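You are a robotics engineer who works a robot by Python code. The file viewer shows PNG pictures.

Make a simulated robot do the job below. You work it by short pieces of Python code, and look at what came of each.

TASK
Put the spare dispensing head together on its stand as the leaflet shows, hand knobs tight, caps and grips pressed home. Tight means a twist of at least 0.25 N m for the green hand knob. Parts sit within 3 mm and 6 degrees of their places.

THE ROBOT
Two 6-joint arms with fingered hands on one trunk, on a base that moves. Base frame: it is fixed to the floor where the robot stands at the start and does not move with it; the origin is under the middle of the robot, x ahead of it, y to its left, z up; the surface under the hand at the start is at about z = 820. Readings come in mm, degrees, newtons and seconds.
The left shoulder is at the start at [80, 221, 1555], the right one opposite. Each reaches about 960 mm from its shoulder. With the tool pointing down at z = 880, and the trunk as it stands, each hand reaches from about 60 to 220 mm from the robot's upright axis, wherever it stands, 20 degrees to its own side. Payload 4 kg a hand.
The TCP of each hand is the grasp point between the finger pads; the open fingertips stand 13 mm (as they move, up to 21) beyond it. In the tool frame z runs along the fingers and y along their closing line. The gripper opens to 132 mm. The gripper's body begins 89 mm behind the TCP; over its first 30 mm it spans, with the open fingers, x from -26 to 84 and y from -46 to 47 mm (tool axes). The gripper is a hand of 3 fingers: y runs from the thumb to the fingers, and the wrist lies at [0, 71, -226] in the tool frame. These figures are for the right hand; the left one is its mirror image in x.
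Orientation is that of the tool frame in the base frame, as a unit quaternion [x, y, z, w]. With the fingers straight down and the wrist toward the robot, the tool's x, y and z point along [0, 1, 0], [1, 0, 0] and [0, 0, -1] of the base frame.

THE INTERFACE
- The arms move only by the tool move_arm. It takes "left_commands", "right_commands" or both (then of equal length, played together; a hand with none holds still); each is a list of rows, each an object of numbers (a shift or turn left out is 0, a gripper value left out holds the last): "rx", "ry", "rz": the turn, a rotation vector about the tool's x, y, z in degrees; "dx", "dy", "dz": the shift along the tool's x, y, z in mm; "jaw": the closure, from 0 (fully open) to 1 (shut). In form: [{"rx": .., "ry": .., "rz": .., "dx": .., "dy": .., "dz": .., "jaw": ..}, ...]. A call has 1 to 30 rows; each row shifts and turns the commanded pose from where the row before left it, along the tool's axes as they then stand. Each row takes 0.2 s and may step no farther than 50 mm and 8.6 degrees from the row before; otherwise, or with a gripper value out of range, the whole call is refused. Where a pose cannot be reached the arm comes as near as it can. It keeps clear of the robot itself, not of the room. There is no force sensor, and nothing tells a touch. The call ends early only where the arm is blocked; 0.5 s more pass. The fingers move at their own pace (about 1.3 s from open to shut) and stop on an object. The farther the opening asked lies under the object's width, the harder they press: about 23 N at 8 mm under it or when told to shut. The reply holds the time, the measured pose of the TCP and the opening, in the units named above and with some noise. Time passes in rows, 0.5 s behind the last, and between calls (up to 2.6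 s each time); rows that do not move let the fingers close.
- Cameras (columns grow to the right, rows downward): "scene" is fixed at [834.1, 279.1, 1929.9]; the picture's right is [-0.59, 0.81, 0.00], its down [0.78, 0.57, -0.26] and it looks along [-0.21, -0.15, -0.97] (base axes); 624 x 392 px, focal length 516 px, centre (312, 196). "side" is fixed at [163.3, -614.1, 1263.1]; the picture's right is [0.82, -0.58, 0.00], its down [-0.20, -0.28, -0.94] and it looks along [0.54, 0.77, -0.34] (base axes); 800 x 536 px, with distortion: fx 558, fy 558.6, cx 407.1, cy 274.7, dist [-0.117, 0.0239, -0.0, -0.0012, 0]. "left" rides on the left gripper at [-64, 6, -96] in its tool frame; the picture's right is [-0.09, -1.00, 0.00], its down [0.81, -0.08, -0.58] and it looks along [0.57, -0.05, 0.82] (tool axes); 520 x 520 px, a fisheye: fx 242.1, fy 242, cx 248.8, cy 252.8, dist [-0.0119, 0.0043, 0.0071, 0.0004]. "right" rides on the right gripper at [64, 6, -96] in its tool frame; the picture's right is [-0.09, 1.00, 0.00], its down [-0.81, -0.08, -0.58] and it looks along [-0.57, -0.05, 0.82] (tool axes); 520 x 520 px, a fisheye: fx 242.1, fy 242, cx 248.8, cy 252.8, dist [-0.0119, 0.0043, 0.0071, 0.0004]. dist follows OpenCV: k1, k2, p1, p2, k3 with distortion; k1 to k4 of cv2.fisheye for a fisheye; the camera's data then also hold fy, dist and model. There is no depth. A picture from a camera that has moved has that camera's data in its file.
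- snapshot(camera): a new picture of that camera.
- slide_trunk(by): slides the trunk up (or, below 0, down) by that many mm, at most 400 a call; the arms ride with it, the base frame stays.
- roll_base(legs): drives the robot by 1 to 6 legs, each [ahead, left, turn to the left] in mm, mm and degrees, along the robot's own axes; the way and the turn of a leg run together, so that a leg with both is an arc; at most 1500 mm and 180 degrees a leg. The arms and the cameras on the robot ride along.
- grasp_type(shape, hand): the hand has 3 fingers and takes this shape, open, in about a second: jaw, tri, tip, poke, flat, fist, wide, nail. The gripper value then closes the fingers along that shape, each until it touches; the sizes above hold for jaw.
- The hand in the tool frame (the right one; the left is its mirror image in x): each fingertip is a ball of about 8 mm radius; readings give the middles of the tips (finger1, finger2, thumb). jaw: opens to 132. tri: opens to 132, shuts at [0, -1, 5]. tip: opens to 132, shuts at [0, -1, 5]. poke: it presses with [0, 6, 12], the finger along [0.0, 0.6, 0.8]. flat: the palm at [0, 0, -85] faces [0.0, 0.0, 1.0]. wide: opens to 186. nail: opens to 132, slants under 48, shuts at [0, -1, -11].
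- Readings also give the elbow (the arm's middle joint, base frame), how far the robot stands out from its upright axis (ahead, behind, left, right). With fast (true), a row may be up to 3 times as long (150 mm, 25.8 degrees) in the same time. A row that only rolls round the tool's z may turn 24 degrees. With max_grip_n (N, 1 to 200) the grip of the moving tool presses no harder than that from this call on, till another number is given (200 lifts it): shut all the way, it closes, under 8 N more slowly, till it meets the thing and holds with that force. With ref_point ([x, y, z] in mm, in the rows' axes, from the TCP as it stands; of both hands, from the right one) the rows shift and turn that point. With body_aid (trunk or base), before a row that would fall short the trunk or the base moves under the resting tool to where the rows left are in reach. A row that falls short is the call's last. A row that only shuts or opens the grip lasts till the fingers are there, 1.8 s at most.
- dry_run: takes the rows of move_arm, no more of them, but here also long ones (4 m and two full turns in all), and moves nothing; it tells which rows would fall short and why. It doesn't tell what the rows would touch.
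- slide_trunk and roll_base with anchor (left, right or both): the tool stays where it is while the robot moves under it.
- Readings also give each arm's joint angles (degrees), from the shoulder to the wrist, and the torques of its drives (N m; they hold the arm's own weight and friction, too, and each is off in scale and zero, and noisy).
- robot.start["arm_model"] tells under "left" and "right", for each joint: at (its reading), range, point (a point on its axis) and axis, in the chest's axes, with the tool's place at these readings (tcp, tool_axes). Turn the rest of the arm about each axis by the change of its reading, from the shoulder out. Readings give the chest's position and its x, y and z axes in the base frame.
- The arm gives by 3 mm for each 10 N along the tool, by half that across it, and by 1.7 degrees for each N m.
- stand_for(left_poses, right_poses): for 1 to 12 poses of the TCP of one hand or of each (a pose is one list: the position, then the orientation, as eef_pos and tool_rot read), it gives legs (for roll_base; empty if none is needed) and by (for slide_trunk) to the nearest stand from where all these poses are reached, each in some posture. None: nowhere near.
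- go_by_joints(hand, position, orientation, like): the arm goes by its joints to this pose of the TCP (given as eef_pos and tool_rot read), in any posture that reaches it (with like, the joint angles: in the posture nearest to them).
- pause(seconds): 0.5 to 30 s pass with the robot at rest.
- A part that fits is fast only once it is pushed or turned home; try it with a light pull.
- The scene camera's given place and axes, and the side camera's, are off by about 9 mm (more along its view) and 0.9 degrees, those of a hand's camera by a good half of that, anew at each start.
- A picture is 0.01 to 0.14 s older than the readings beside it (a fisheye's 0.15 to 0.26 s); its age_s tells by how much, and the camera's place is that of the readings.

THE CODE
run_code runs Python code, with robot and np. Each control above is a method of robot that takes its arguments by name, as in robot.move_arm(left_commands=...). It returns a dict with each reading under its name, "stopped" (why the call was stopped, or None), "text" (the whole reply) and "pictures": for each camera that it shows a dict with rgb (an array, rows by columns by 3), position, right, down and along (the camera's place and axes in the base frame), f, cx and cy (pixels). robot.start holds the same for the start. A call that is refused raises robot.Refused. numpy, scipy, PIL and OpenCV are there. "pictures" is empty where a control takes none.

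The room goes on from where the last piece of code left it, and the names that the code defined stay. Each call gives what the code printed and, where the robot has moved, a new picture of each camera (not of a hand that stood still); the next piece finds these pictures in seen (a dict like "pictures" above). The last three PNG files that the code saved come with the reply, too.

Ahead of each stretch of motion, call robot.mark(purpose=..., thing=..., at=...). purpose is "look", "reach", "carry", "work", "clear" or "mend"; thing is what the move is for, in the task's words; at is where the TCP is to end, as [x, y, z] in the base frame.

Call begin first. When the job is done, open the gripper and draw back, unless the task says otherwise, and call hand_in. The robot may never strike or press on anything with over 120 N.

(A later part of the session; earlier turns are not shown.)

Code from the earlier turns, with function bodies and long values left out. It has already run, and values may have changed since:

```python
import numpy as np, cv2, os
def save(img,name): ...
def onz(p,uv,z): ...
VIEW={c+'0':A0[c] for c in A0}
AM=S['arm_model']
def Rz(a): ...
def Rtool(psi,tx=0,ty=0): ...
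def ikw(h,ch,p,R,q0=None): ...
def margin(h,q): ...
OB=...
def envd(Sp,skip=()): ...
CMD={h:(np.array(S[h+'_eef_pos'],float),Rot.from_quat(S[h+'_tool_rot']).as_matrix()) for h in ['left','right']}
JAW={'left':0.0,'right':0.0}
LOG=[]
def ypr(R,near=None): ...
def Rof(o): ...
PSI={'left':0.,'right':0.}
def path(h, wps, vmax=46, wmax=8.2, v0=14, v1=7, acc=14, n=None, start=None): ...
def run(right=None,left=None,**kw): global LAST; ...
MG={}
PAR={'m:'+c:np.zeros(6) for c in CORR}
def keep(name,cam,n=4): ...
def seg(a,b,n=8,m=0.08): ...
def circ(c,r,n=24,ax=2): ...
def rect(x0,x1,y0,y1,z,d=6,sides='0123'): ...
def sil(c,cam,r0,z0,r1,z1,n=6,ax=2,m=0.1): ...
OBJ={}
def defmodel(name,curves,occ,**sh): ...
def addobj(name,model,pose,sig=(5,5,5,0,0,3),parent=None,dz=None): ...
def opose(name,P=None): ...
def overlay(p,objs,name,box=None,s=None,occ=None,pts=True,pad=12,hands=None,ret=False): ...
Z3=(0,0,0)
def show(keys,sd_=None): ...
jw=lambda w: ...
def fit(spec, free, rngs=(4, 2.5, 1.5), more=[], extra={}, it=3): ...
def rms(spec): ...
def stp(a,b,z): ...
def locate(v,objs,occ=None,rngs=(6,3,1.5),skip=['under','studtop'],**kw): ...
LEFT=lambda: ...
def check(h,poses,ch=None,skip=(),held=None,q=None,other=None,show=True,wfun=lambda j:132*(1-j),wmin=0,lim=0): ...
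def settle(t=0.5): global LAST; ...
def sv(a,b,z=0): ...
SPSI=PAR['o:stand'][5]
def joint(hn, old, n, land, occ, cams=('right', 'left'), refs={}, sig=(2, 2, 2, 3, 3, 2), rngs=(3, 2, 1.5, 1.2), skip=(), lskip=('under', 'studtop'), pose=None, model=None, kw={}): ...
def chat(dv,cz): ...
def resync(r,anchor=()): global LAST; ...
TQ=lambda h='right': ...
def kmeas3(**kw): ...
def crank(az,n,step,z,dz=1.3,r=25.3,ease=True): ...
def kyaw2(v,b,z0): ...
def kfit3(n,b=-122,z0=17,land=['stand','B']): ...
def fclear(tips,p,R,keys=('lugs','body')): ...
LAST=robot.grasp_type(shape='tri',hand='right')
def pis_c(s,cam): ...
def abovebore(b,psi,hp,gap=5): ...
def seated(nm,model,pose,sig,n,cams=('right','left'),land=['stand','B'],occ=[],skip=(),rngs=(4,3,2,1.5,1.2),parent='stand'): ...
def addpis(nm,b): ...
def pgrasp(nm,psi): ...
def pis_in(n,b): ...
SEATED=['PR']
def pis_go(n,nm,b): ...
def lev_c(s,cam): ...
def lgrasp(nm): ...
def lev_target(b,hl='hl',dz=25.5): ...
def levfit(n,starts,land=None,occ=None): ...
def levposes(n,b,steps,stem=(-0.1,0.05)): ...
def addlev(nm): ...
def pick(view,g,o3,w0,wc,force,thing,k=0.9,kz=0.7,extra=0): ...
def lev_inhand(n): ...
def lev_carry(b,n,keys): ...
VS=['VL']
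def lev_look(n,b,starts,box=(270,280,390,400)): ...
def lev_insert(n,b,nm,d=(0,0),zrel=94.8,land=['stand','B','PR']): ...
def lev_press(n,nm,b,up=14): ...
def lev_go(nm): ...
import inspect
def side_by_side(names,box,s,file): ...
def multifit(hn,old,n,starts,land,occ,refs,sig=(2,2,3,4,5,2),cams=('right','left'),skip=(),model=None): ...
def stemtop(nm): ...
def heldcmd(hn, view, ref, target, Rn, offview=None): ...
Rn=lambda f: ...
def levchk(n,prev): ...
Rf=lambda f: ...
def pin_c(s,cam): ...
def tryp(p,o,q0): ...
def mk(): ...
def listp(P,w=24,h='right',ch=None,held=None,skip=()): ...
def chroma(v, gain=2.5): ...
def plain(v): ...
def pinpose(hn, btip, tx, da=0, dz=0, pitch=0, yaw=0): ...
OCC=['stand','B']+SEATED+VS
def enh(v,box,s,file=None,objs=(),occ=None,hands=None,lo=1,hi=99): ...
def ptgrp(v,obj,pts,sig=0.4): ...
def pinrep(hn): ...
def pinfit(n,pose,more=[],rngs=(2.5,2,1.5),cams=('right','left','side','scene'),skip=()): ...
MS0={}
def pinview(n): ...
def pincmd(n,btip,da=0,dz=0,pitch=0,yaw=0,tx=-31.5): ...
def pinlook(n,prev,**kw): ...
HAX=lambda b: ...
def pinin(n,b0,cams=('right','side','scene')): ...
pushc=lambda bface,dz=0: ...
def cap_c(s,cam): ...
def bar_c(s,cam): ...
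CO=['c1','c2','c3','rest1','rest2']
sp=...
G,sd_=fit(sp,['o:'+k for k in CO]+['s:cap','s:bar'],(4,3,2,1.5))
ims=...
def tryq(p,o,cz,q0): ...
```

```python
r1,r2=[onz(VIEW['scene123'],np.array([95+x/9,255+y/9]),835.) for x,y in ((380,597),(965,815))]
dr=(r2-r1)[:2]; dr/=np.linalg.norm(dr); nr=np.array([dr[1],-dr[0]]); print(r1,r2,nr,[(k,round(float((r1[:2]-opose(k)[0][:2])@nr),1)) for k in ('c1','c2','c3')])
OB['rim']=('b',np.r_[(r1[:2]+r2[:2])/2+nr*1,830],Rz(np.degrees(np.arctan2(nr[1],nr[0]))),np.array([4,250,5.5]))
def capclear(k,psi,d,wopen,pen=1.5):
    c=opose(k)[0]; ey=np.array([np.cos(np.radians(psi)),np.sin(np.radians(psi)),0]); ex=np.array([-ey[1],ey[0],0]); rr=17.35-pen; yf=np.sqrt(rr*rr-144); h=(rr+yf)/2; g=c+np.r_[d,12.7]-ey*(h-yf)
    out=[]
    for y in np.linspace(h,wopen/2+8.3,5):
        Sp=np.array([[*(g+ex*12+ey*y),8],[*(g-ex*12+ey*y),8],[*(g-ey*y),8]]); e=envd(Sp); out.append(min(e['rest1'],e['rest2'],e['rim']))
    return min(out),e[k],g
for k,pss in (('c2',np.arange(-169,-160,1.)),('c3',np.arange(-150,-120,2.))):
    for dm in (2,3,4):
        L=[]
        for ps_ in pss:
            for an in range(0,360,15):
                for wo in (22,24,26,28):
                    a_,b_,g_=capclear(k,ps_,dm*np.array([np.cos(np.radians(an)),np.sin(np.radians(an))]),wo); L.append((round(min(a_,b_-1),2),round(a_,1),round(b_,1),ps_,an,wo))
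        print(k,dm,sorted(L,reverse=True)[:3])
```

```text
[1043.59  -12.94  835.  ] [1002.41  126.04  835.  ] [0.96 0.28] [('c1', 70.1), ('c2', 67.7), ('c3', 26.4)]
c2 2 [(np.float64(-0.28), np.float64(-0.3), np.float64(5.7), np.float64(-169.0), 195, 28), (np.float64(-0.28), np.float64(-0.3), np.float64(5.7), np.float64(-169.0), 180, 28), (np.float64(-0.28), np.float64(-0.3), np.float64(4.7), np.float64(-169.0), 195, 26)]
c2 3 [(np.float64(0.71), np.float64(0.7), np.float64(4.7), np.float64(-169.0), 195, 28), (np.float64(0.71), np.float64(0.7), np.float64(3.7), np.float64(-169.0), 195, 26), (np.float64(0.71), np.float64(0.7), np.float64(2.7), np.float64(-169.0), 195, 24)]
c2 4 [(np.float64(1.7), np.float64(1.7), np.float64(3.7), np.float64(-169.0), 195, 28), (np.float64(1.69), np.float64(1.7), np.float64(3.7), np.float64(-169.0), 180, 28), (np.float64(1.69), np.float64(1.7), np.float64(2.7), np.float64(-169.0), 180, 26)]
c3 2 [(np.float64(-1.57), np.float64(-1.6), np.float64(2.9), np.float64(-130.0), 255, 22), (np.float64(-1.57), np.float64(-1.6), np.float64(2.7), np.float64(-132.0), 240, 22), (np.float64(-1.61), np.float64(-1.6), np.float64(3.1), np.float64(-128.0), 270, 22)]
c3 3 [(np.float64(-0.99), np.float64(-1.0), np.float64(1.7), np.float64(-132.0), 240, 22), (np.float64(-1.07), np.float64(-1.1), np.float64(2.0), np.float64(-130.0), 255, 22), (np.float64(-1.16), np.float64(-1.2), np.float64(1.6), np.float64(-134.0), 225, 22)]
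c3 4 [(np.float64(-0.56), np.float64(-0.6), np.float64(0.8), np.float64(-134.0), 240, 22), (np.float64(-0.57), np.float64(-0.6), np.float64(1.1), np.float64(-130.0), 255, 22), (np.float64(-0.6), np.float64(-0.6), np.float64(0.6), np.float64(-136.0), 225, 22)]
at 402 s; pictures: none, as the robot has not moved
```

```python
p0,R=CMD['right']; o0=ypr(R,PSI['right']); j=JAW['right']
def capg(k,psi,d=(0,0),h=13.0):
    ey=np.array([np.cos(np.radians(psi)),np.sin(np.radians(psi)),0]); return opose(k)[0]+np.r_[d,h+4.5]-ey*2.6
DZ=145; g=capg('c1',-155); pre=g+[0,0,32+DZ]
P0=[(p0+sv(0,1.2,0),R,j,PSI['right'])]*2
P=P0+path('right',[(p0+sv(0,-14,0)+[0,0,3],tuple(o0),j),(p0+sv(6,-65,0)+[0,0,26],(14,-31,-2),jw(26)),((650,110,1005),(-28,-25,0),jw(26)),((830,-25,1020),(-98,-9,0),jw(26)),(pre,(-155,0,0),jw(26))],v0=8,v1=10,start=P0[-1])
listp(P); check('right',P,other=LEFT(),skip=('pin',),lim=0); print(LAST['trunk travel left (down, up)'])
```

```text
[522. 307. 953.] [ 20. -31.  -3.] [ -54.    3.   94.    5. -105.   51.] m 10 pin -4.3
[522. 307. 953.] [ 20. -31.  -3.] [ -54.    3.   94.    5. -105.   51.] m 10 pin -4.3
[527. 294. 956.] [ 20. -31.  -3.] [ -52.    2.   96.    5. -106.   49.] m 9 pin 9.9
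[538. 271. 967.] [ 18. -31.  -3.] [ -50.   -1.  101.    5. -108.   49.] m 7 kR 26.3
[556. 239. 981.] [ 12. -31.  -2.] [ -45.   -3.  106.    6. -110.   50.] m 5 kR 47.4
[577. 205. 990.] [  4. -30.  -1.] [ -39.   -5.  109.    8. -111.   53.] m 4 kR 77.5
[595. 177. 995.] [ -3. -29.  -1.] [ -34.   -5.  110.    9. -112.   56.] m 3 kR 104.9
[612. 154. 999.] [-11. -28.  -0.] [ -29.   -5.  111.   11. -113.   59.] m 2 cream 124.5
[ 630.  132. 1002.] [-19. -26.  -0.] [ -24.   -4.  110.   13. -114.   63.] m 1 cream 115.6
[ 648.  112. 1005.] [-27. -25.  -0.] [ -19.   -2.  109.   14. -114.   67.] m 1 cream 111.6
[ 667.   94. 1007.] [-35. -24.   0.] [ -15.   -0.  108.   16. -114.   70.] m 1 cream 112.5
[ 686.   76. 1010.] [-43. -22.   0.] [ -10.    2.  106.   18. -114.   75.] m 1 cream 117.5
[ 705.   60. 1012.] [-50. -20.  -0.] [  -6.    4.  103.   20. -113.   79.] m 2 cream 126.5
[ 724.   45. 1014.] [-58. -18.  -0.] [  -2.    7.  101.   23. -112.   83.] m 3 black 136.3
[ 744.   31. 1016.] [-66. -16.   0.] [   1.    9.   98.   25. -110.   88.] m 5 black 145.8
[ 763.   17. 1018.] [-73. -15.   0.] [   5.   12.   95.   27. -108.   92.] m 7 black 158.5
[ 784.    4. 1019.] [-81. -13.   0.] [   8.   14.   91.   28. -105.   96.] m 10 brown 167.5
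[ 804.   -9. 1020.] [-89. -11.   0.] [  10.   17.   88.   30. -101.  100.] m 14 brown 177.6
[ 825.  -22. 1020.] [-96.  -9.  -0.] [ 13.  19.  84.  31. -97. 105.] m 18 table 179.4
[ 847.  -35. 1020.] [-104.   -8.    0.] [ 15.  22.  81.  31. -93. 109.] m 22 table 179.9
[ 870.  -47. 1020.] [-112.   -7.   -0.] [ 16.  24.  77.  31. -88. 113.] m 27 wall 172.5
[ 892.  -60. 1020.] [-120.   -5.   -0.] [ 18.  27.  72.  31. -83. 118.] m 32 wall 160.7
[ 916.  -71. 1020.] [-128.   -4.   -0.] [ 19.  30.  68.  30. -77. 122.] m 38 wall 149.5
[ 940.  -82. 1020.] [-135.   -3.    0.] [ 20.  33.  63.  29. -71. 127.] m 44 wall 137.2
[ 962.  -93. 1020.] [-143.   -2.    0.] [ 20.  36.  57.  27. -65. 132.] m 40 wall 116.0
[ 980. -100. 1020.] [-148.   -1.    0.] [ 21.  38.  52.  26. -60. 136.] m 36 wall 99.6
[ 994. -106. 1019.] [-152.   -0.    0.] [ 21.  41.  48.  25. -57. 139.] m 33 wall 88.0
[1002. -109. 1019.] [-155.   -0.    0.] [ 21.  42.  45.  24. -54. 141.] m 31 wall 80.9
right 28 rows; ik err 0.0 margin (1.0, 'row', 10, 'J', 4) dq 6 qend [ 21.  42.  45.  24. -54. 141.] [('lugs', (13.3, 1)), ('kR', (16.4, 1)), ('body', (20.9, 0)), ('VR', (30.0, 1)), ('VRp', (30.9, 1))]
Traceback (most recent call last):
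  File "code213", line 7, in <module>
    listp(P); check('right',P,other=LEFT(),skip=('pin',),lim=0); print(LAST['trunk travel left (down, up)'])
              ~~~~~^^^^^^^^^^^^^^^^^^^^^^^^^^^^^^^^^^^^^^^^^^^^
  File "code31", line 16, in check
    assert ee<1 and mm[0]>1.5 and bs[0][1][0]>lim and len(poses)<=30, 'path not clear'
           ^^^^^^^^^^^^^^^^^^^^^^^^^^^^^^^^^^^^^^^^^^^^^^^^^^^^^^^^^
AssertionError: path not clear
at 402 s; pictures: none, as the robot has not moved
```

```python
P=path('right',[(p0+sv(0,-14,0)+[0,0,3],tuple(o0),j),(p0+sv(8,-65,0)+[0,0,22],(13,-32,-2),jw(26)),((660,105,995),(-30,-29,0),jw(26)),((835,-28,1015),(-100,-10,0),jw(26)),(pre,(-155,0,0),jw(26))],v0=8,v1=10,wmax=11,start=P0[-1])
check('right',P,other=LEFT(),skip=('pin',),lim=0)
a=TQ(); run(right=P0); print(TQ()-a)
robot.mark(purpose='reach',thing='red cap',at=[float(x) for x in g])
run(right=P,fast=True)
r=robot.slide_trunk(by=-DZ,anchor='left'); LAST=r; print(r['stopped'],r['chest position'],r['right_eef_pos'],r['left_eef_pos'],r['left_elbow'])
```

```text
right 20 rows; ik err 0.0 margin (5.1, 'row', 7, 'J', 4) dq 8 qend [ 21.  42.  45.  24. -54. 141.] [('kR', (18.7, 0)), ('lugs', (28.2, 0)), ('body', (34.3, 0)), ('kRh', (37.4, 0)), ('VR', (44.9, 0))]
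right pos [523.7 306.9 951.2] ypr [ 20.34 -31.82  -3.04] | off [ 1.25 -0.42 -1.85] rot [-0.05 -0.53  0.12] | w 29.4 q [ -54.    3.   94.    5. -104.   51.] t 402.7 chest 1548.8
[-0.06  1.94 -0.11 -0.58  0.36  0.32 -0.05]
right pos [1003.6 -108.9 1020.5] ypr [-154.68    0.45   -0.15] | off [ 2.01 -0.09  1.1 ] rot [ 0.32 -0.34  0.32] | w 28.4 q [ 21.  41.  49.  24. -56. 141.] t 407.4 chest 1549.7
None [192.2, 114.6, 1406.2] [1003.8, -108.1, 875.9] [340.1, 589.9, 941.1] [225.8, 271.6, 1039.1]
at 410 s; pictures: scene, right, side
```

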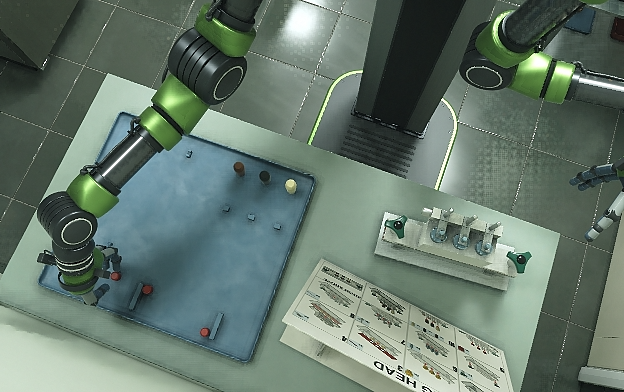

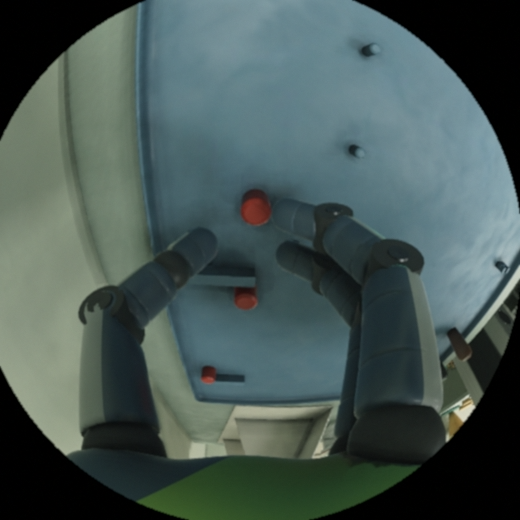

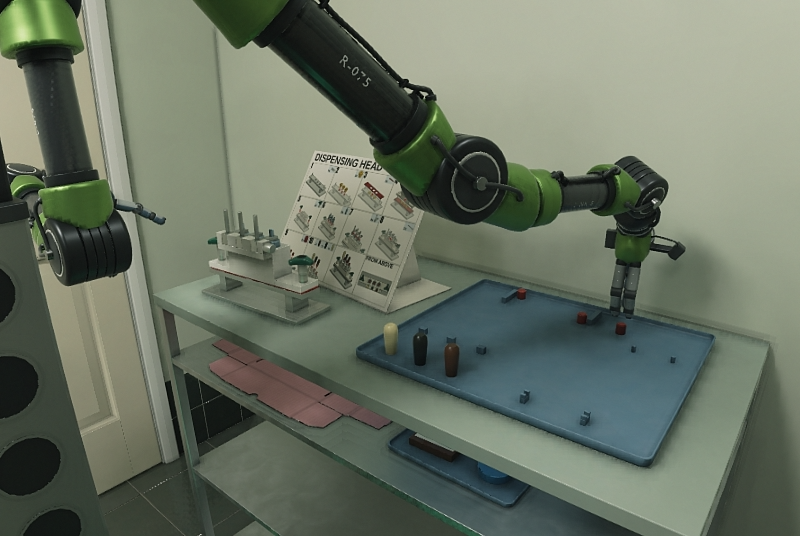

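```python
LAST=LOG[-1][0]; resync(r,['left'])
for cam in ('right','left','side','scene'): keep(cam+'124',cam,6)
sp=locate('right124',CO,occ=CO,rngs=(6,3,1.5))
sp=[(v,o,dict(occ=CO)) for v in ('side123','scene123','right124') for o in CO]+[(v,o,dict(occ=CO)) for v,os_ in (('right83',('c3','rest2')),('right82',('c3','rest2')),('right57',('c1','c2','rest1')),('right56',('c1','c2','rest1')),('right77',('c1','c2','rest1'))) for o in os_]
G,sd_=fit(sp,['o:'+k for k in CO]+['s:cap','s:bar','v:right124','v:right83','v:right82','v:right77','v:right56','v:right57'],(2,1.5)); show(['o:'+k for k in CO]+['s:cap','s:bar','v:right124'],sd_)
overlay(VIEW['right124'],CO,'/tmp/a.png',box=(180,175,300,320),occ=CO)
# has the stand stayed put?
for v in ('side124','scene124'):
    a,b=VIEW[v]['rgb'].astype(float),VIEW[v[:-3]+'113']['rgb'].astype(float)
    box=(200,255,335,330) if v[0:2]=='si' else (372,235,535,300)
    A,B_=[cv2.cvtColor(x[box[1]:box[3],box[0]:box[2]].astype(np.float32),cv2.COLOR_RGB2GRAY) for x in (a,b)]
    print(v,cv2.phaseCorrelate(A,B_,cv2.createHanningWindow(A.shape[::-1],cv2.CV_32F)))
enh('scene124',(372,195,535,300),7,'/tmp/b.png',objs=['PIN','B','stand']+VS,occ=OCC+['PIN']);
```

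```text
left pos [340.1 589.9 941.1] ypr [194.98  32.02  18.17] | off [-0.07 -1.27  1.55] rot [0.2  0.16 0.2 ] | w 132.2 q [  88.  -18.  122.   76. -102.  120.] t 410.1 chest 1406.2
right pos [1003.8 -108.1  875.9] ypr [-154.68    0.41    0.01] | off [2.11 0.71 1.5 ] rot [ 0.17 -0.38  0.32] | w 28.4 q [ 21.  41.  48.  24. -55. 141.] t 410.1 chest 1406.2
right124 tool [1003.99 -107.92  877.16] [-154.7     0.36    0.04] -cmd [2.3  0.89 2.76] [ 0.12 -0.34  0.3 ] adj [-0.06 -0.29  1.37 -0.07 -0.01 -0.03] sd [0.14 0.18 0.36]
{('right124', 'c1'): (47, 0.8), ('right124', 'c2'): (36, 0.73), ('right124', 'c3'): (49, 0.5), ('right124', 'rest1'): (24, 0.6), ('right124', 'rest2'): (30, 0.32)}
o:c1 [ 999.5  -110.54    0.      0.     -0.     -0.  ] [0.18 0.16 0.   0.   0.   0.  ]
o:c2 [980.92 -38.06   0.     0.    -0.    -0.  ] [0.18 0.17 0.   0.   0.   0.  ]
o:c3 [978.48 113.71   0.     0.    -0.     0.  ] [0.2  0.18 0.   0.   0.   0.  ]
o:rest1 [1006.12  -47.82    0.      0.     -0.     16.31] [0.21 0.16 0.   0.   0.   0.32]
o:rest2 [955.57 124.67  -0.     0.    -0.    16.49] [0.22 0.18 0.   0.   0.   0.22]
s:cap {'R': 9.24, 'H': 16.9, 'ch': 3.0}
s:bar {'l': 27.25, 'w': 4.7, 'h': 11.27}
v:right124 [ 0.21 -0.61  0.46  0.04  0.01 -0.03] [0.21 0.25 0.37 0.07 0.1  0.07]
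/tmp/a.png right124 box [180, 175, 300, 320] s 7
side124 ((0.5964633766346452, 0.5366105278112556), 0.8847889629411109)
scene124 ((0.15199380551378283, 0.1650547755255687), 0.9121081118230466)
at 410 s; pictures: a.png, b.png
```

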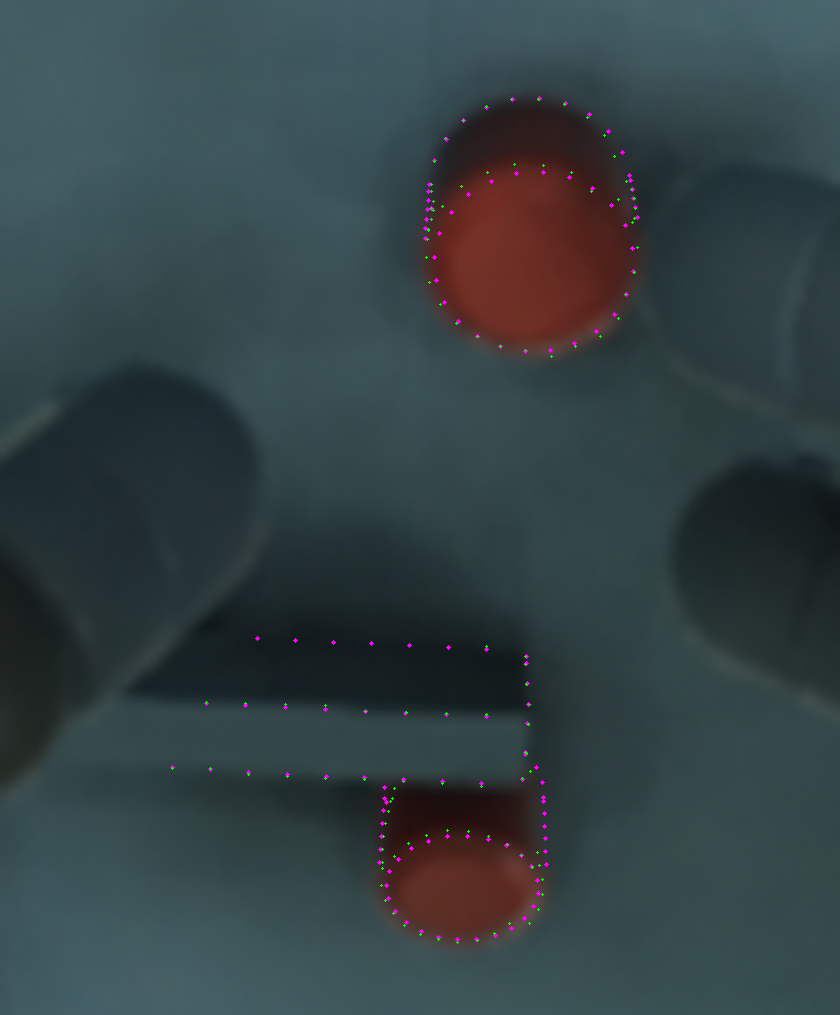

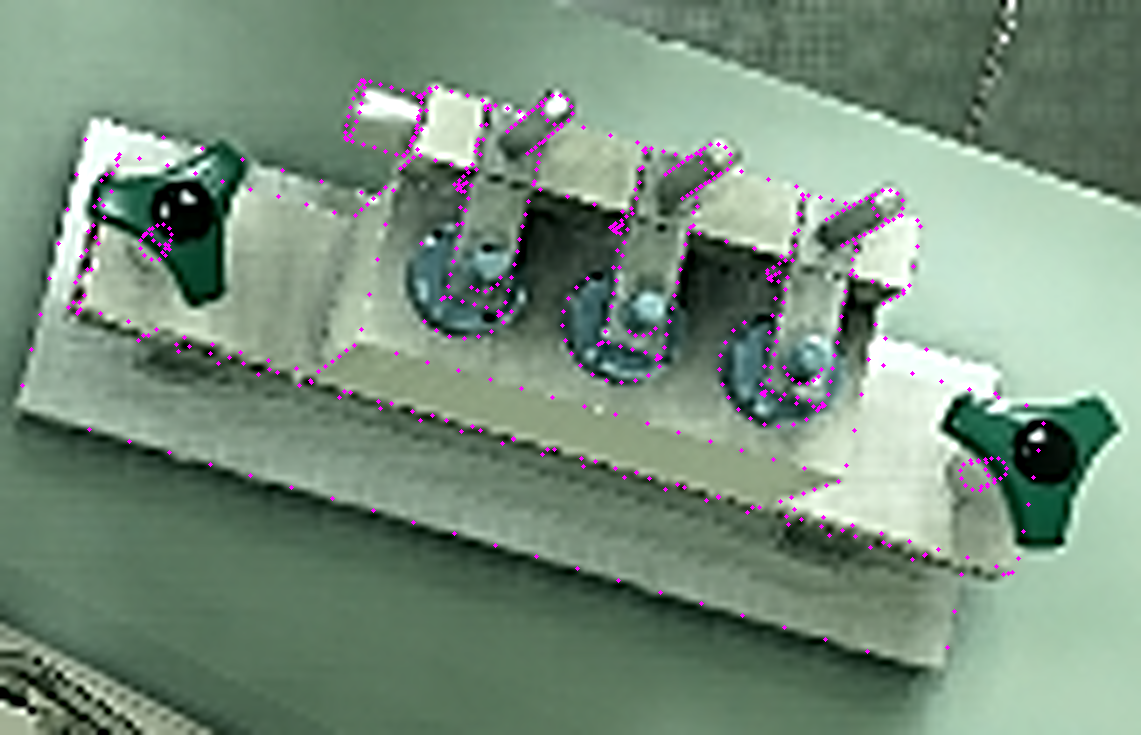

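```python
g=capg('c1',-155,h=12.9); print(g)
pick('right124',g,(-155,0,0),24,5,15,'red cap',k=0.9,kz=0.65)
keep('right125','right'); sp=locate('right125',['c2','c3','rest1','rest2'],occ=CO,rngs=(5,3,1.5))
addobj('hc125','cap',[2.6,0,-17.3,0,0,0],(2,2,2,2,2,1e-3),'right125'); sp=[('right125','hc125',{})]
G,sd_=fit(sp,['o:hc125'],(4,3,2,1.5)); show(['o:hc125'],sd_); rms(sp); print(opose('hc125')[0])
overlay(VIEW['right125'],['hc125','rest1','c2'],'/tmp/a.png',box=(200,190,300,350))
```

```text
[1001.86 -109.44  842.3 ]
right pos [1001.6 -107.8  842.5] ypr [-155.25   -0.25    0.03] | off [2.06 2.15 1.4 ] rot [ 0.1  -0.1   0.05] | w 10.6 q [ 21.  42.  40.  25. -49. 138.] t 413.3 chest 1406.3
[[12.5, 12.1, 5.3], [-11.8, 12.9, 5.2], [0.4, -11.0, 2.6]]
right125 tool [1001.81 -109.58  842.27] [-155.25   -0.21    0.07] -cmd [2.27 0.37 1.17] [ 0.08 -0.16  0.05] adj [ 0.57 -1.2  -0.21 -0.06 -0.   -0.1 ] sd [0.25 0.55 0.53]
{('right125', 'c2'): (38, 0.71), ('right125', 'c3'): (50, 0.52), ('right125', 'rest1'): (21, 0.46), ('right125', 'rest2'): (28, 0.39)}
o:hc125 [  2.89  -0.97 -16.93   0.42  -0.54  -0.  ] [0.4  0.65 0.94 1.11 1.43 0.  ]
{('right125', 'hc125'): (19, 0.68)}
[ 998.73 -109.96  825.35]
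/tmp/a.png right125 box [200, 190, 300, 350] s 6
at 413 s; pictures: scene, right, side, a.png
```

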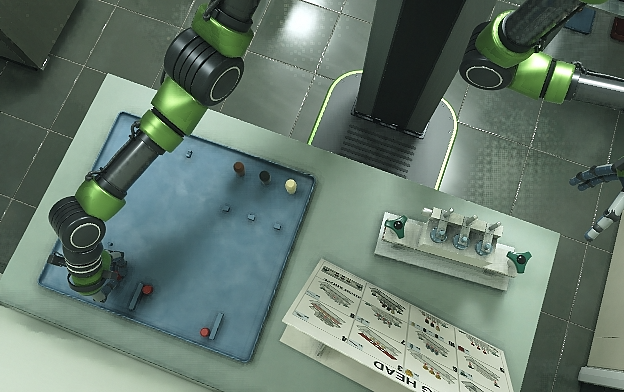

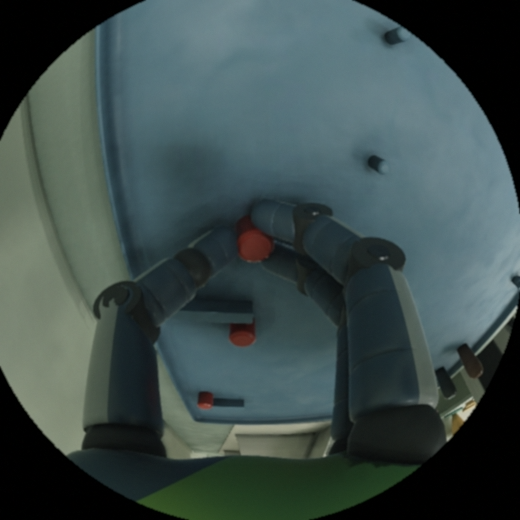

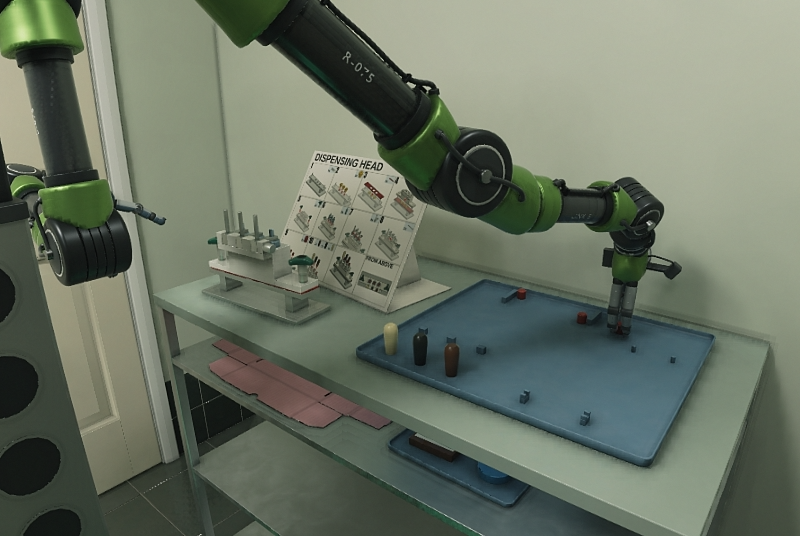

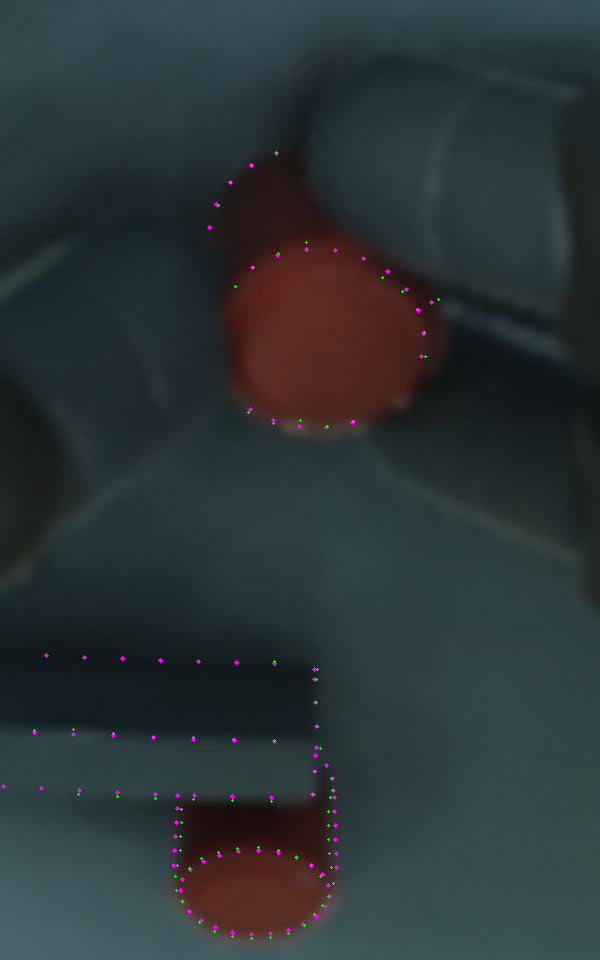

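```python
def cap_c(s,cam):
    a0=np.arctan2(cam[1],cam[0]); th=a0+np.pi+np.linspace(-1.45,1.45,19); c=np.c_[(s.R-s.ch)*np.cos(th),(s.R-s.ch)*np.sin(th),np.full(19,s.H-s.ch)]
    v=cam-c; vr=v[:,0]*np.cos(th)+v[:,1]*np.sin(th); dd=np.hypot(vr,v[:,2]); ph=np.clip(np.arctan2(v[:,2],vr)-np.arccos(s.ch/dd),0,np.pi/2) if cam[2]>s.H else np.full(19,np.pi/2)
    crown=c+s.ch*np.c_[np.cos(ph)*np.cos(th),np.cos(ph)*np.sin(th),np.sin(ph)]
    return dict(side=sil(Z3,cam,s.R,1,s.R,s.H-s.ch,6),bot=circ((0,0,.3),s.R,28),crown=crown)
defmodel('cap',cap_c,lambda s:[('c',(0,0,0),s.R-.25,.6,s.H-s.ch-.5,2)],R=(9.3,.5),H=(17.8,1),ch=(2.5,.6))
def red(v):
    p=VIEW[v]; f=p['rgb'].astype(np.float32); c=(f[...,0]-f[...,1])/(f.sum(2)/3+25)*100
    p['f32']=np.dstack([c*1.2,f[...,1]*.7,f[...,2]*.7]).astype(np.float32)
VC={'right83':['c3'],'right82':['c3'],'right57':['c1'],'right56':['c1'],'right77':['c1','c2'],'right124':['c1','c2','c3'],'right125':['c2','c3'],'side123':['c1','c2','c3']}
sp=[(v,o,dict(occ=CO)) for v in VC for o in VC[v]]
G,sd_=fit(sp,['o:c1','o:c2','o:c3','s:cap'],(2,1.5)); show(['o:c1','o:c2','o:c3','s:cap'],sd_); print(sd_['s:cap']); rms(sp)
addobj('hc125','cap',[2.6,0,-17.3,0,0,0],(2,2,.6,1.5,1.5,1e-3),'right125'); sp=[('right125','hc125',{})]
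G,sd_=fit(sp,['o:hc125'],(4,3,2,1.5)); show(['o:hc125'],sd_); rms(sp); print(opose('hc125')[0])
save(np.hstack([overlay(VIEW['right125'],['hc125'],None,box=(225,205,285,275),s=10,ret=True),overlay(VIEW['right124'],['c1'],None,box=(225,175,285,245),s=10,ret=True)]),'/tmp/a.png')
HCAP=np.array([[0,2.6,z,9.5] for z in (8,)]+[[x,2.6+y,14,4] for x,y in ((6,0),(-6,0),(0,6),(0,-6))])
def tocap(b,z=114.5):
    p0=CMD['right'][0]; Rn=Rtool(SPSI-90); e=stp(0.2,b,z)-Rn@np.array([0,2.8,17.2])-np.array([1.0,-1.0,-1.0]); ps0=PSI['right']; return p0,e,ps0
p0,e,ps0=tocap(-44)
P=path('right',[(p0+[-2,1,20],(ps0,0,0)),((905,-45,925),(-138,0,0)),((735,75,988),(-106,0,0)),((618,235,1014),(-80,0,0)),(e+sv(0,-12,0)+[0,0,6],(-70.6,0,0)),(e,(SPSI-90,0,0))],v0=9,v1=5)
listp(P,w=10,held=HCAP,skip=('c1',)); check('right',P,other=LEFT(),held=HCAP,skip=('c1',),wmin=10)
```

```text
o:c1 [ 999.57 -110.59   -0.     -0.     -0.     -0.  ] [0.08 0.08 0.   0.   0.   0.  ]
o:c2 [980.96 -38.    -0.    -0.     0.     0.  ] [0.1  0.13 0.   0.   0.   0.  ]
o:c3 [978.3  113.53  -0.     0.    -0.    -0.  ] [0.08 0.08 0.   0.   0.   0.  ]
s:cap {'R': 8.83, 'H': 17.55, 'ch': 2.93}
[0.04 0.26 0.44]
{('right83', 'c3'): (44, 0.24), ('right82', 'c3'): (45, 0.3), ('right57', 'c1'): (31, 0.15), ('right56', 'c1'): (48, 0.26), ('right77', 'c1'): (47, 0.23), ('right77', 'c2'): (48, 0.31), ('right124', 'c1'): (44, 0.43), ('right124', 'c2'): (33, 0.52), ('right124', 'c3'): (46, 0.27), ('right125', 'c2'): (33, 0.37), ('right125', 'c3'): (47, 0.3), ('side123', 'c1'): (47, 0.12), ('side123', 'c2'): (48, 0.23), ('side123', 'c3'): (47, 0.38)}
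o:hc125 [  2.39  -0.97 -17.3    0.01  -0.28   0.  ] [0.32 0.4  0.54 1.38 1.38 0.  ]
{('right125', 'hc125'): (14, 0.51)}
[ 999.18 -109.74  824.98]
[ 998. -109.  857.] [-155.   -0.    0.] [ 21.  42.  43.  24. -51. 140.] m 32 table 15.1
[ 985. -101.  882.] [-153.    0.    0.] [ 20.  38.  54.  23. -59. 142.] m 30 table 39.6
[954. -80. 902.] [-148.    0.    0.] [ 19.  32.  68.  24. -67. 141.] m 31 c2 53.2
[919. -55. 918.] [-141.    0.    0.] [ 17.  27.  79.  26. -75. 139.] m 33 c2 74.1
[884. -31. 935.] [-134.    0.    0.] [ 16.  23.  88.  28. -82. 137.] m 33 table 93.0
[848.  -8. 951.] [-127.    0.    0.] [ 13.  19.  96.  30. -88. 135.] m 27 table 108.5
[811.  16. 964.] [-121.    0.    0.] [ 11.  16. 104.  32. -93. 134.] m 22 table 122.3
[775.  41. 976.] [-114.    0.    0.] [  8.  13. 110.  34. -98. 133.] m 17 black 132.1
[740.  70. 987.] [-107.    0.    0.] [   4.   10.  115.   35. -101.  133.] m 14 black 123.6
[709. 102. 995.] [-100.    0.    0.] [  -1.    9.  119.   36. -104.  133.] m 11 cream 118.9
[ 680.  137. 1003.] [-94.   0.   0.] [  -7.    9.  121.   37. -105.  134.] m 10 cream 123.9
[ 654.  174. 1009.] [-88.   0.   0.] [ -13.    9.  121.   37. -106.  135.] m 9 kR 122.5
[ 630.  213. 1013.] [-82.   0.   0.] [ -20.   10.  121.   36. -106.  136.] m 9 kR 87.7
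[ 609.  253. 1014.] [-78.   0.   0.] [ -26.   12.  118.   35. -105.  137.] m 10 kR 62.9
[ 591.  296. 1014.] [-75.   0.   0.] [ -32.   14.  115.   34. -103.  138.] m 12 pin 54.0
[ 578.  332. 1014.] [-73.   0.   0.] [ -36.   17.  111.   33. -101.  138.] m 14 VRp 35.9
[ 568.  360. 1014.] [-71.   0.   0.] [-39.  19. 107.  32. -99. 139.] m 16 PRs 18.3
[ 561.  378. 1013.] [-70.   0.   0.] [-41.  21. 104.  31. -98. 139.] m 17 PRs 11.7
[ 558.  387. 1008.] [-70.   0.   0.] [-42.  21. 103.  31. -96. 139.] m 19 PRs 6.5
right 19 rows; ik err 0.0 margin (8.7, 'row', 11, 'J', 4) dq 13 qend [-42.  21. 103.  31. -96. 139.] [('PRs', (6.5, 18)), ('VRp', (12.7, 18)), ('table', (15.1, 0)), ('VR', (20.1, 18)), ('PMs', (21.6, 18))]
at 413 s; pictures: a.png
```

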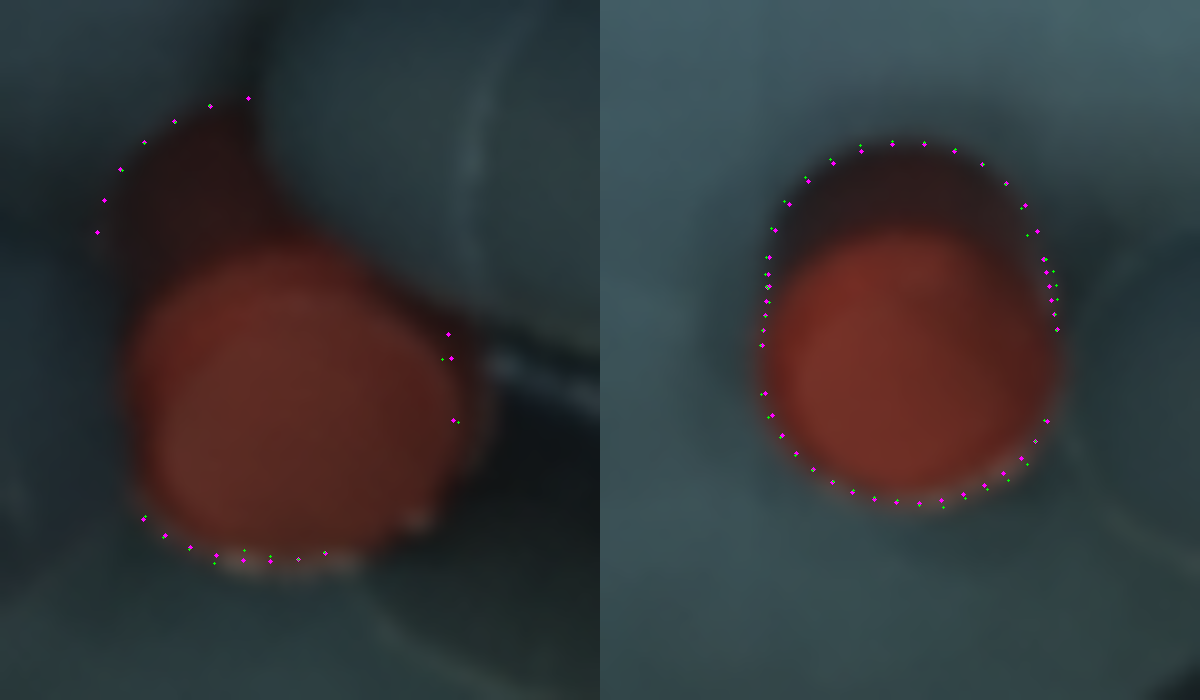

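```python
PAR['s:cap'][:]=[9.0,17.8,2.9]
robot.mark(purpose='carry',thing='red cap',at=[float(x) for x in e])
run(right=P); settle()
for cam in ('right','left','side'): keep(cam+'126',cam,6)
OCC=['stand','B']+SEATED+VS+['PIN']; LAND=['stand','B']
sp=joint('hc126','hc125','126',LAND,OCC,refs={'top':(0,0,17.8)},sig=(1.5,1.5,1,2,2,1e-3),lskip=('under','studtop','bot'),pose=[3,-.6,-17.3,0,0,0])
overlay(VIEW['right126'],['hc126','PR','VR'],'/tmp/a.png',box=(200,165,300,290),occ=OCC+['hc126'])
overlay(VIEW['left126'],['hc126','B']+SEATED+VS,'/tmp/b.png',box=(280,300,360,390),hands=[VIEW['left126'],VIEW['right126']],occ=OCC+['hc126'])
enh('side126',(225,200,305,260),12,'/tmp/c.png',objs=['hc126','PR'],occ=OCC+['hc126'],hands=[VIEW['right126']]);
```

```text
right pos [ 555.9  386.5 1006.5] ypr [-69.96  -0.29   0.3 ] | off [-2.11 -0.06 -1.02] rot [-0.17 -0.38  0.21] | w 9.9 q [-42.  21. 104.  31. -97. 139.] t 418.1 chest 1405.9
o:hc126 [  2.55  -0.56 -16.35  -0.73   0.66   0.  ] [0.24 0.3  0.33 1.41 1.16 0.  ]
{('right126', 'stand'): (53, 0.36), ('right126', 'B'): (95, 0.48), ('right126', 'hc126'): (14, 0.49), ('left126', 'stand'): (68, 0.45), ('left126', 'B'): (167, 0.48), ('left126', 'hc126'): (24, 0.39)}
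right126 -cmd [-1.08 -1.08 -0.42] [-0.22 -0.24  0.27]
hc126 tilt [ 0.58 -0.37] yaw -89.73 {'origin': array([ -2.29, -43.2 , 115.94]), 'top': array([ -2.11, -43.32, 133.74])}
/tmp/a.png right126 box [200, 165, 300, 290] s 8
/tmp/b.png left126 box [280, 300, 360, 390] s 10
at 419 s; pictures: scene, right, side, a.png, b.png, c.png
```

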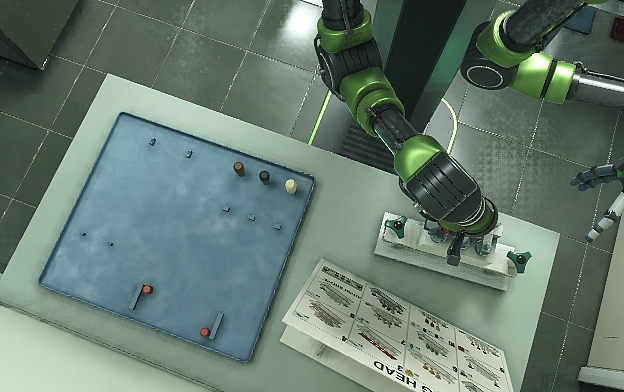

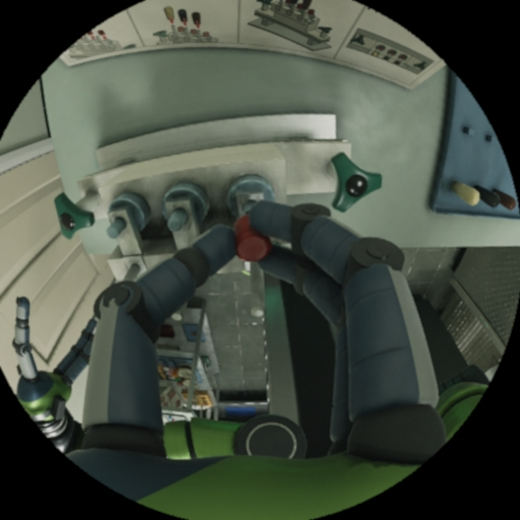

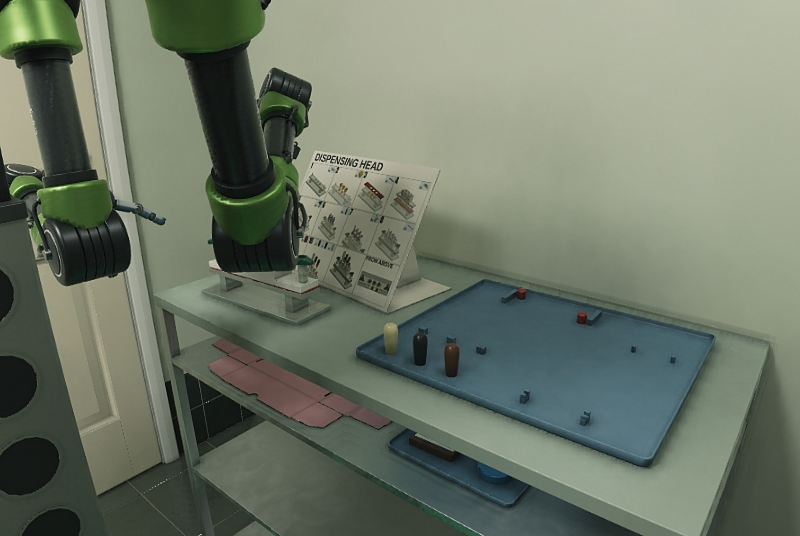

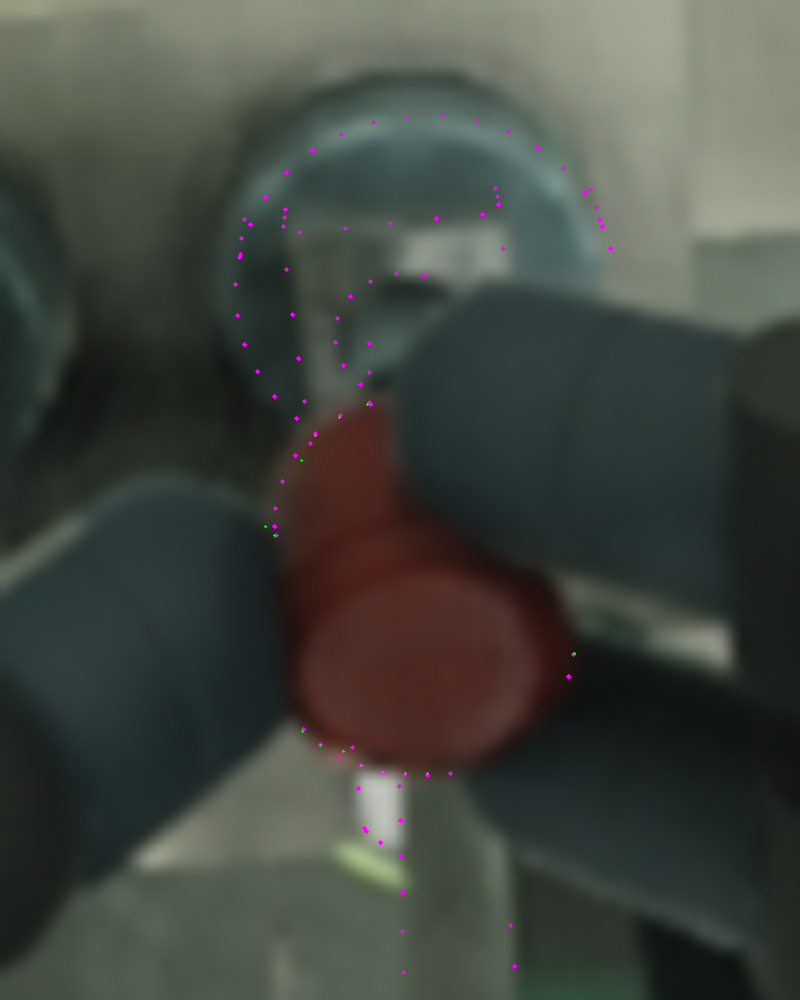

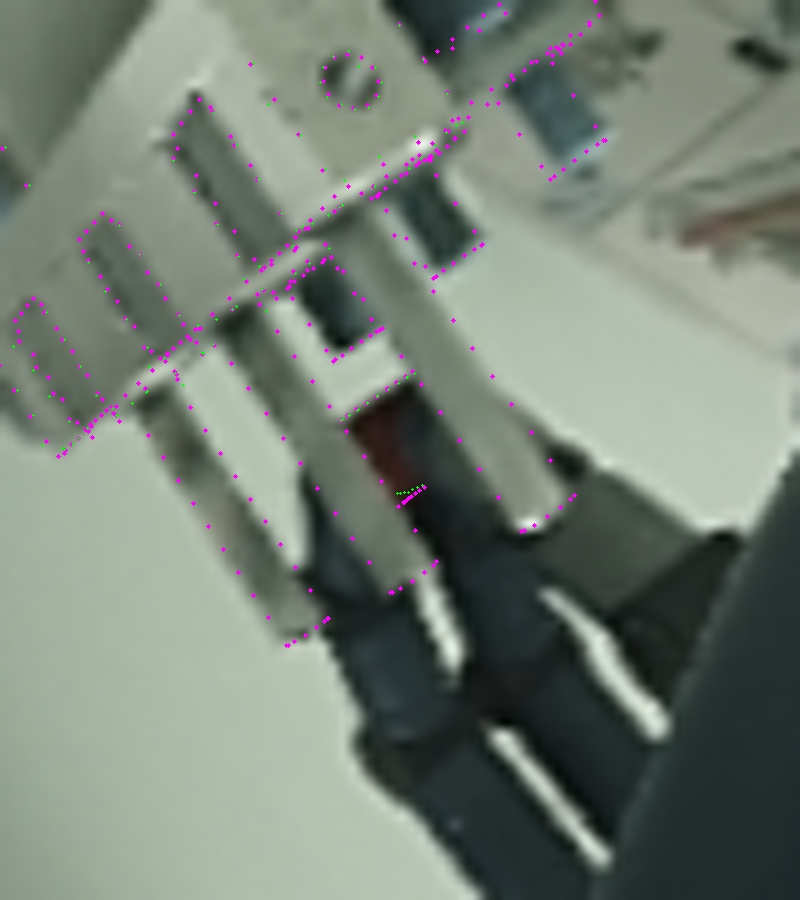

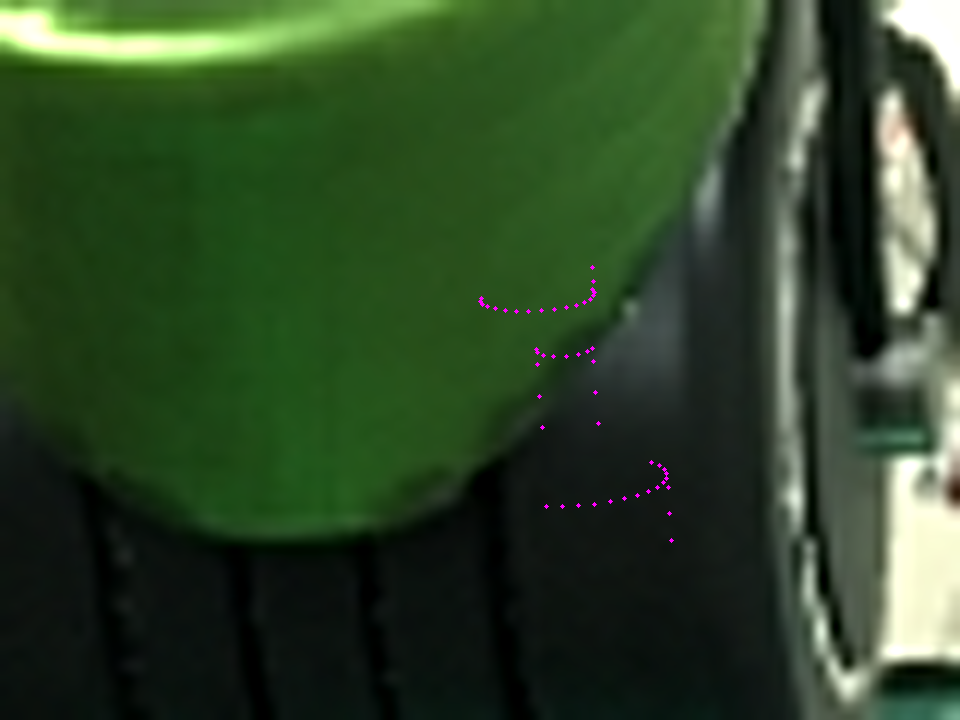

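```python
def refit(names,views,extraocc=(),sig=None,rngs=(3,2,1.5,1.2),skip=('bot',)):
    sp=[]; free=['o:'+k for k in names]; ex={}
    for k in names:
        m=OBJ[k]['model']
        if m=='pis': ex['o:'+k]=(np.array([0.14,dict(PR=-43.9,PM=.1,PL=44.1)[k],12.8,0,0,0]),np.array([.4,.4,.6,.5,.5,1e-3]))
        if m=='lever': ex['o:'+k]=(np.array([-35.8,dict(VR=-43.6,VM=.4,VL=44.4)[k],73.7,0,0,0]),np.array([.6,.6,.5,.8,1.5,1]))
    for v in views:
        c=VIEW[v]['cam']; n=v[len(c):]; hands=[VIEW['right'+n]] if c!='left' else [VIEW[v],VIEW['right'+n]]; occ=OCC+[o for o in extraocc if o[-3:]==n]
        if c in MG: free.append('v:'+v); ex['v:'+v]=(np.zeros(6),np.array([1.5,1.5,1.5,.15,.15,.15]))
        sp+=[(v,o,dict(occ=occ,hands=hands,skip=('under','studtop'))) for o in ('stand','B')]+[(v,o,dict(occ=occ,hands=hands,skip=skip)) for o in names]
    G,sd_=fit(sp,free,rngs,extra=ex); show(['o:'+k for k in names],sd_); rms([s for s in sp if s[1] in names]); return sp
locate('left124',['stand','B'],occ=OCC,rngs=(3,2,1.5))
for k,b in zip(SEATED,(-43.9,.1,44.1)): PAR['o:'+k][:2]=[.14,b]; PAR['o:'+k][3:5]=0
refit(SEATED+VS,['right126','left126','left124'],extraocc=['hc126'])
print([stemtop(k).round(2) for k in SEATED])
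overlay(VIEW['right126'],SEATED+VS,'/tmp/a.png',box=(95,165,290,290),occ=OCC+['hc126'])
overlay(VIEW['left124'],SEATED+VS,'/tmp/b.png',box=(280,300,360,370),occ=OCC)
```

```text
left124 tool [339.7  589.57 941.1 ] [195.05  32.    18.31] -cmd [-0.47 -1.6   1.55] [0.07 0.15 0.23] adj [ 0.21  0.41 -0.83 -0.11  0.01  0.01] sd [0.32 0.28 0.31]
{('left124', 'stand'): (66, 0.56), ('left124', 'B'): (203, 0.56)}
o:PR [  0.36 -43.8   12.84  -0.31   0.31  -0.  ] [0.34 0.33 0.31 0.28 0.27 0.  ]
o:PM [-0.1   0.28 13.04 -0.67 -0.3   0.  ] [0.34 0.34 0.26 0.25 0.25 0.  ]
o:PL [ 0.19 44.03 11.9  -0.22  0.4  -0.  ] [0.32 0.33 0.16 0.23 0.23 0.  ]
o:VL [-35.03  44.68  74.06   0.43   0.57   0.31] [0.17 0.27 0.13 0.41 0.25 0.35]
o:VM [-36.4    1.2   73.11   0.63   2.18  -0.13] [0.19 0.29 0.2  0.6  0.32 0.41]
o:VR [-36.12 -43.42  73.52   0.01   1.09  -0.2 ] [0.21 0.21 0.18 0.25 0.3  0.25]
{('right126', 'PR'): (27, 0.64), ('right126', 'PM'): (33, 0.57), ('right126', 'PL'): (38, 0.42), ('right126', 'VL'): (50, 0.42), ('right126', 'VM'): (29, 0.47), ('right126', 'VR'): (46, 0.44), ('left126', 'PR'): (9, 0.24), ('left126', 'PM'): (13, 0.6), ('left126', 'PL'): (29, 0.48), ('left126', 'VL'): (75, 0.46), ('left126', 'VM'): (54, 0.38), ('left126', 'VR'): (57, 0.41), ('left124', 'PR'): (10, 0.49), ('left124', 'PM'): (13, 0.52), ('left124', 'PL'): (26, 0.45), ('left124', 'VL'): (70, 0.45), ('left124', 'VM'): (59, 0.5), ('left124', 'VR'): (58, 0.43)}
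[array([  0.87, -43.3 , 107.69]), array([ -0.6 ,   1.4 , 107.88]), array([  0.85,  44.39, 106.75])]
/tmp/a.png right126 box [95, 165, 290, 290] s 5
/tmp/b.png left124 box [280, 300, 360, 370] s 10
at 419 s; pictures: a.png, b.png
```

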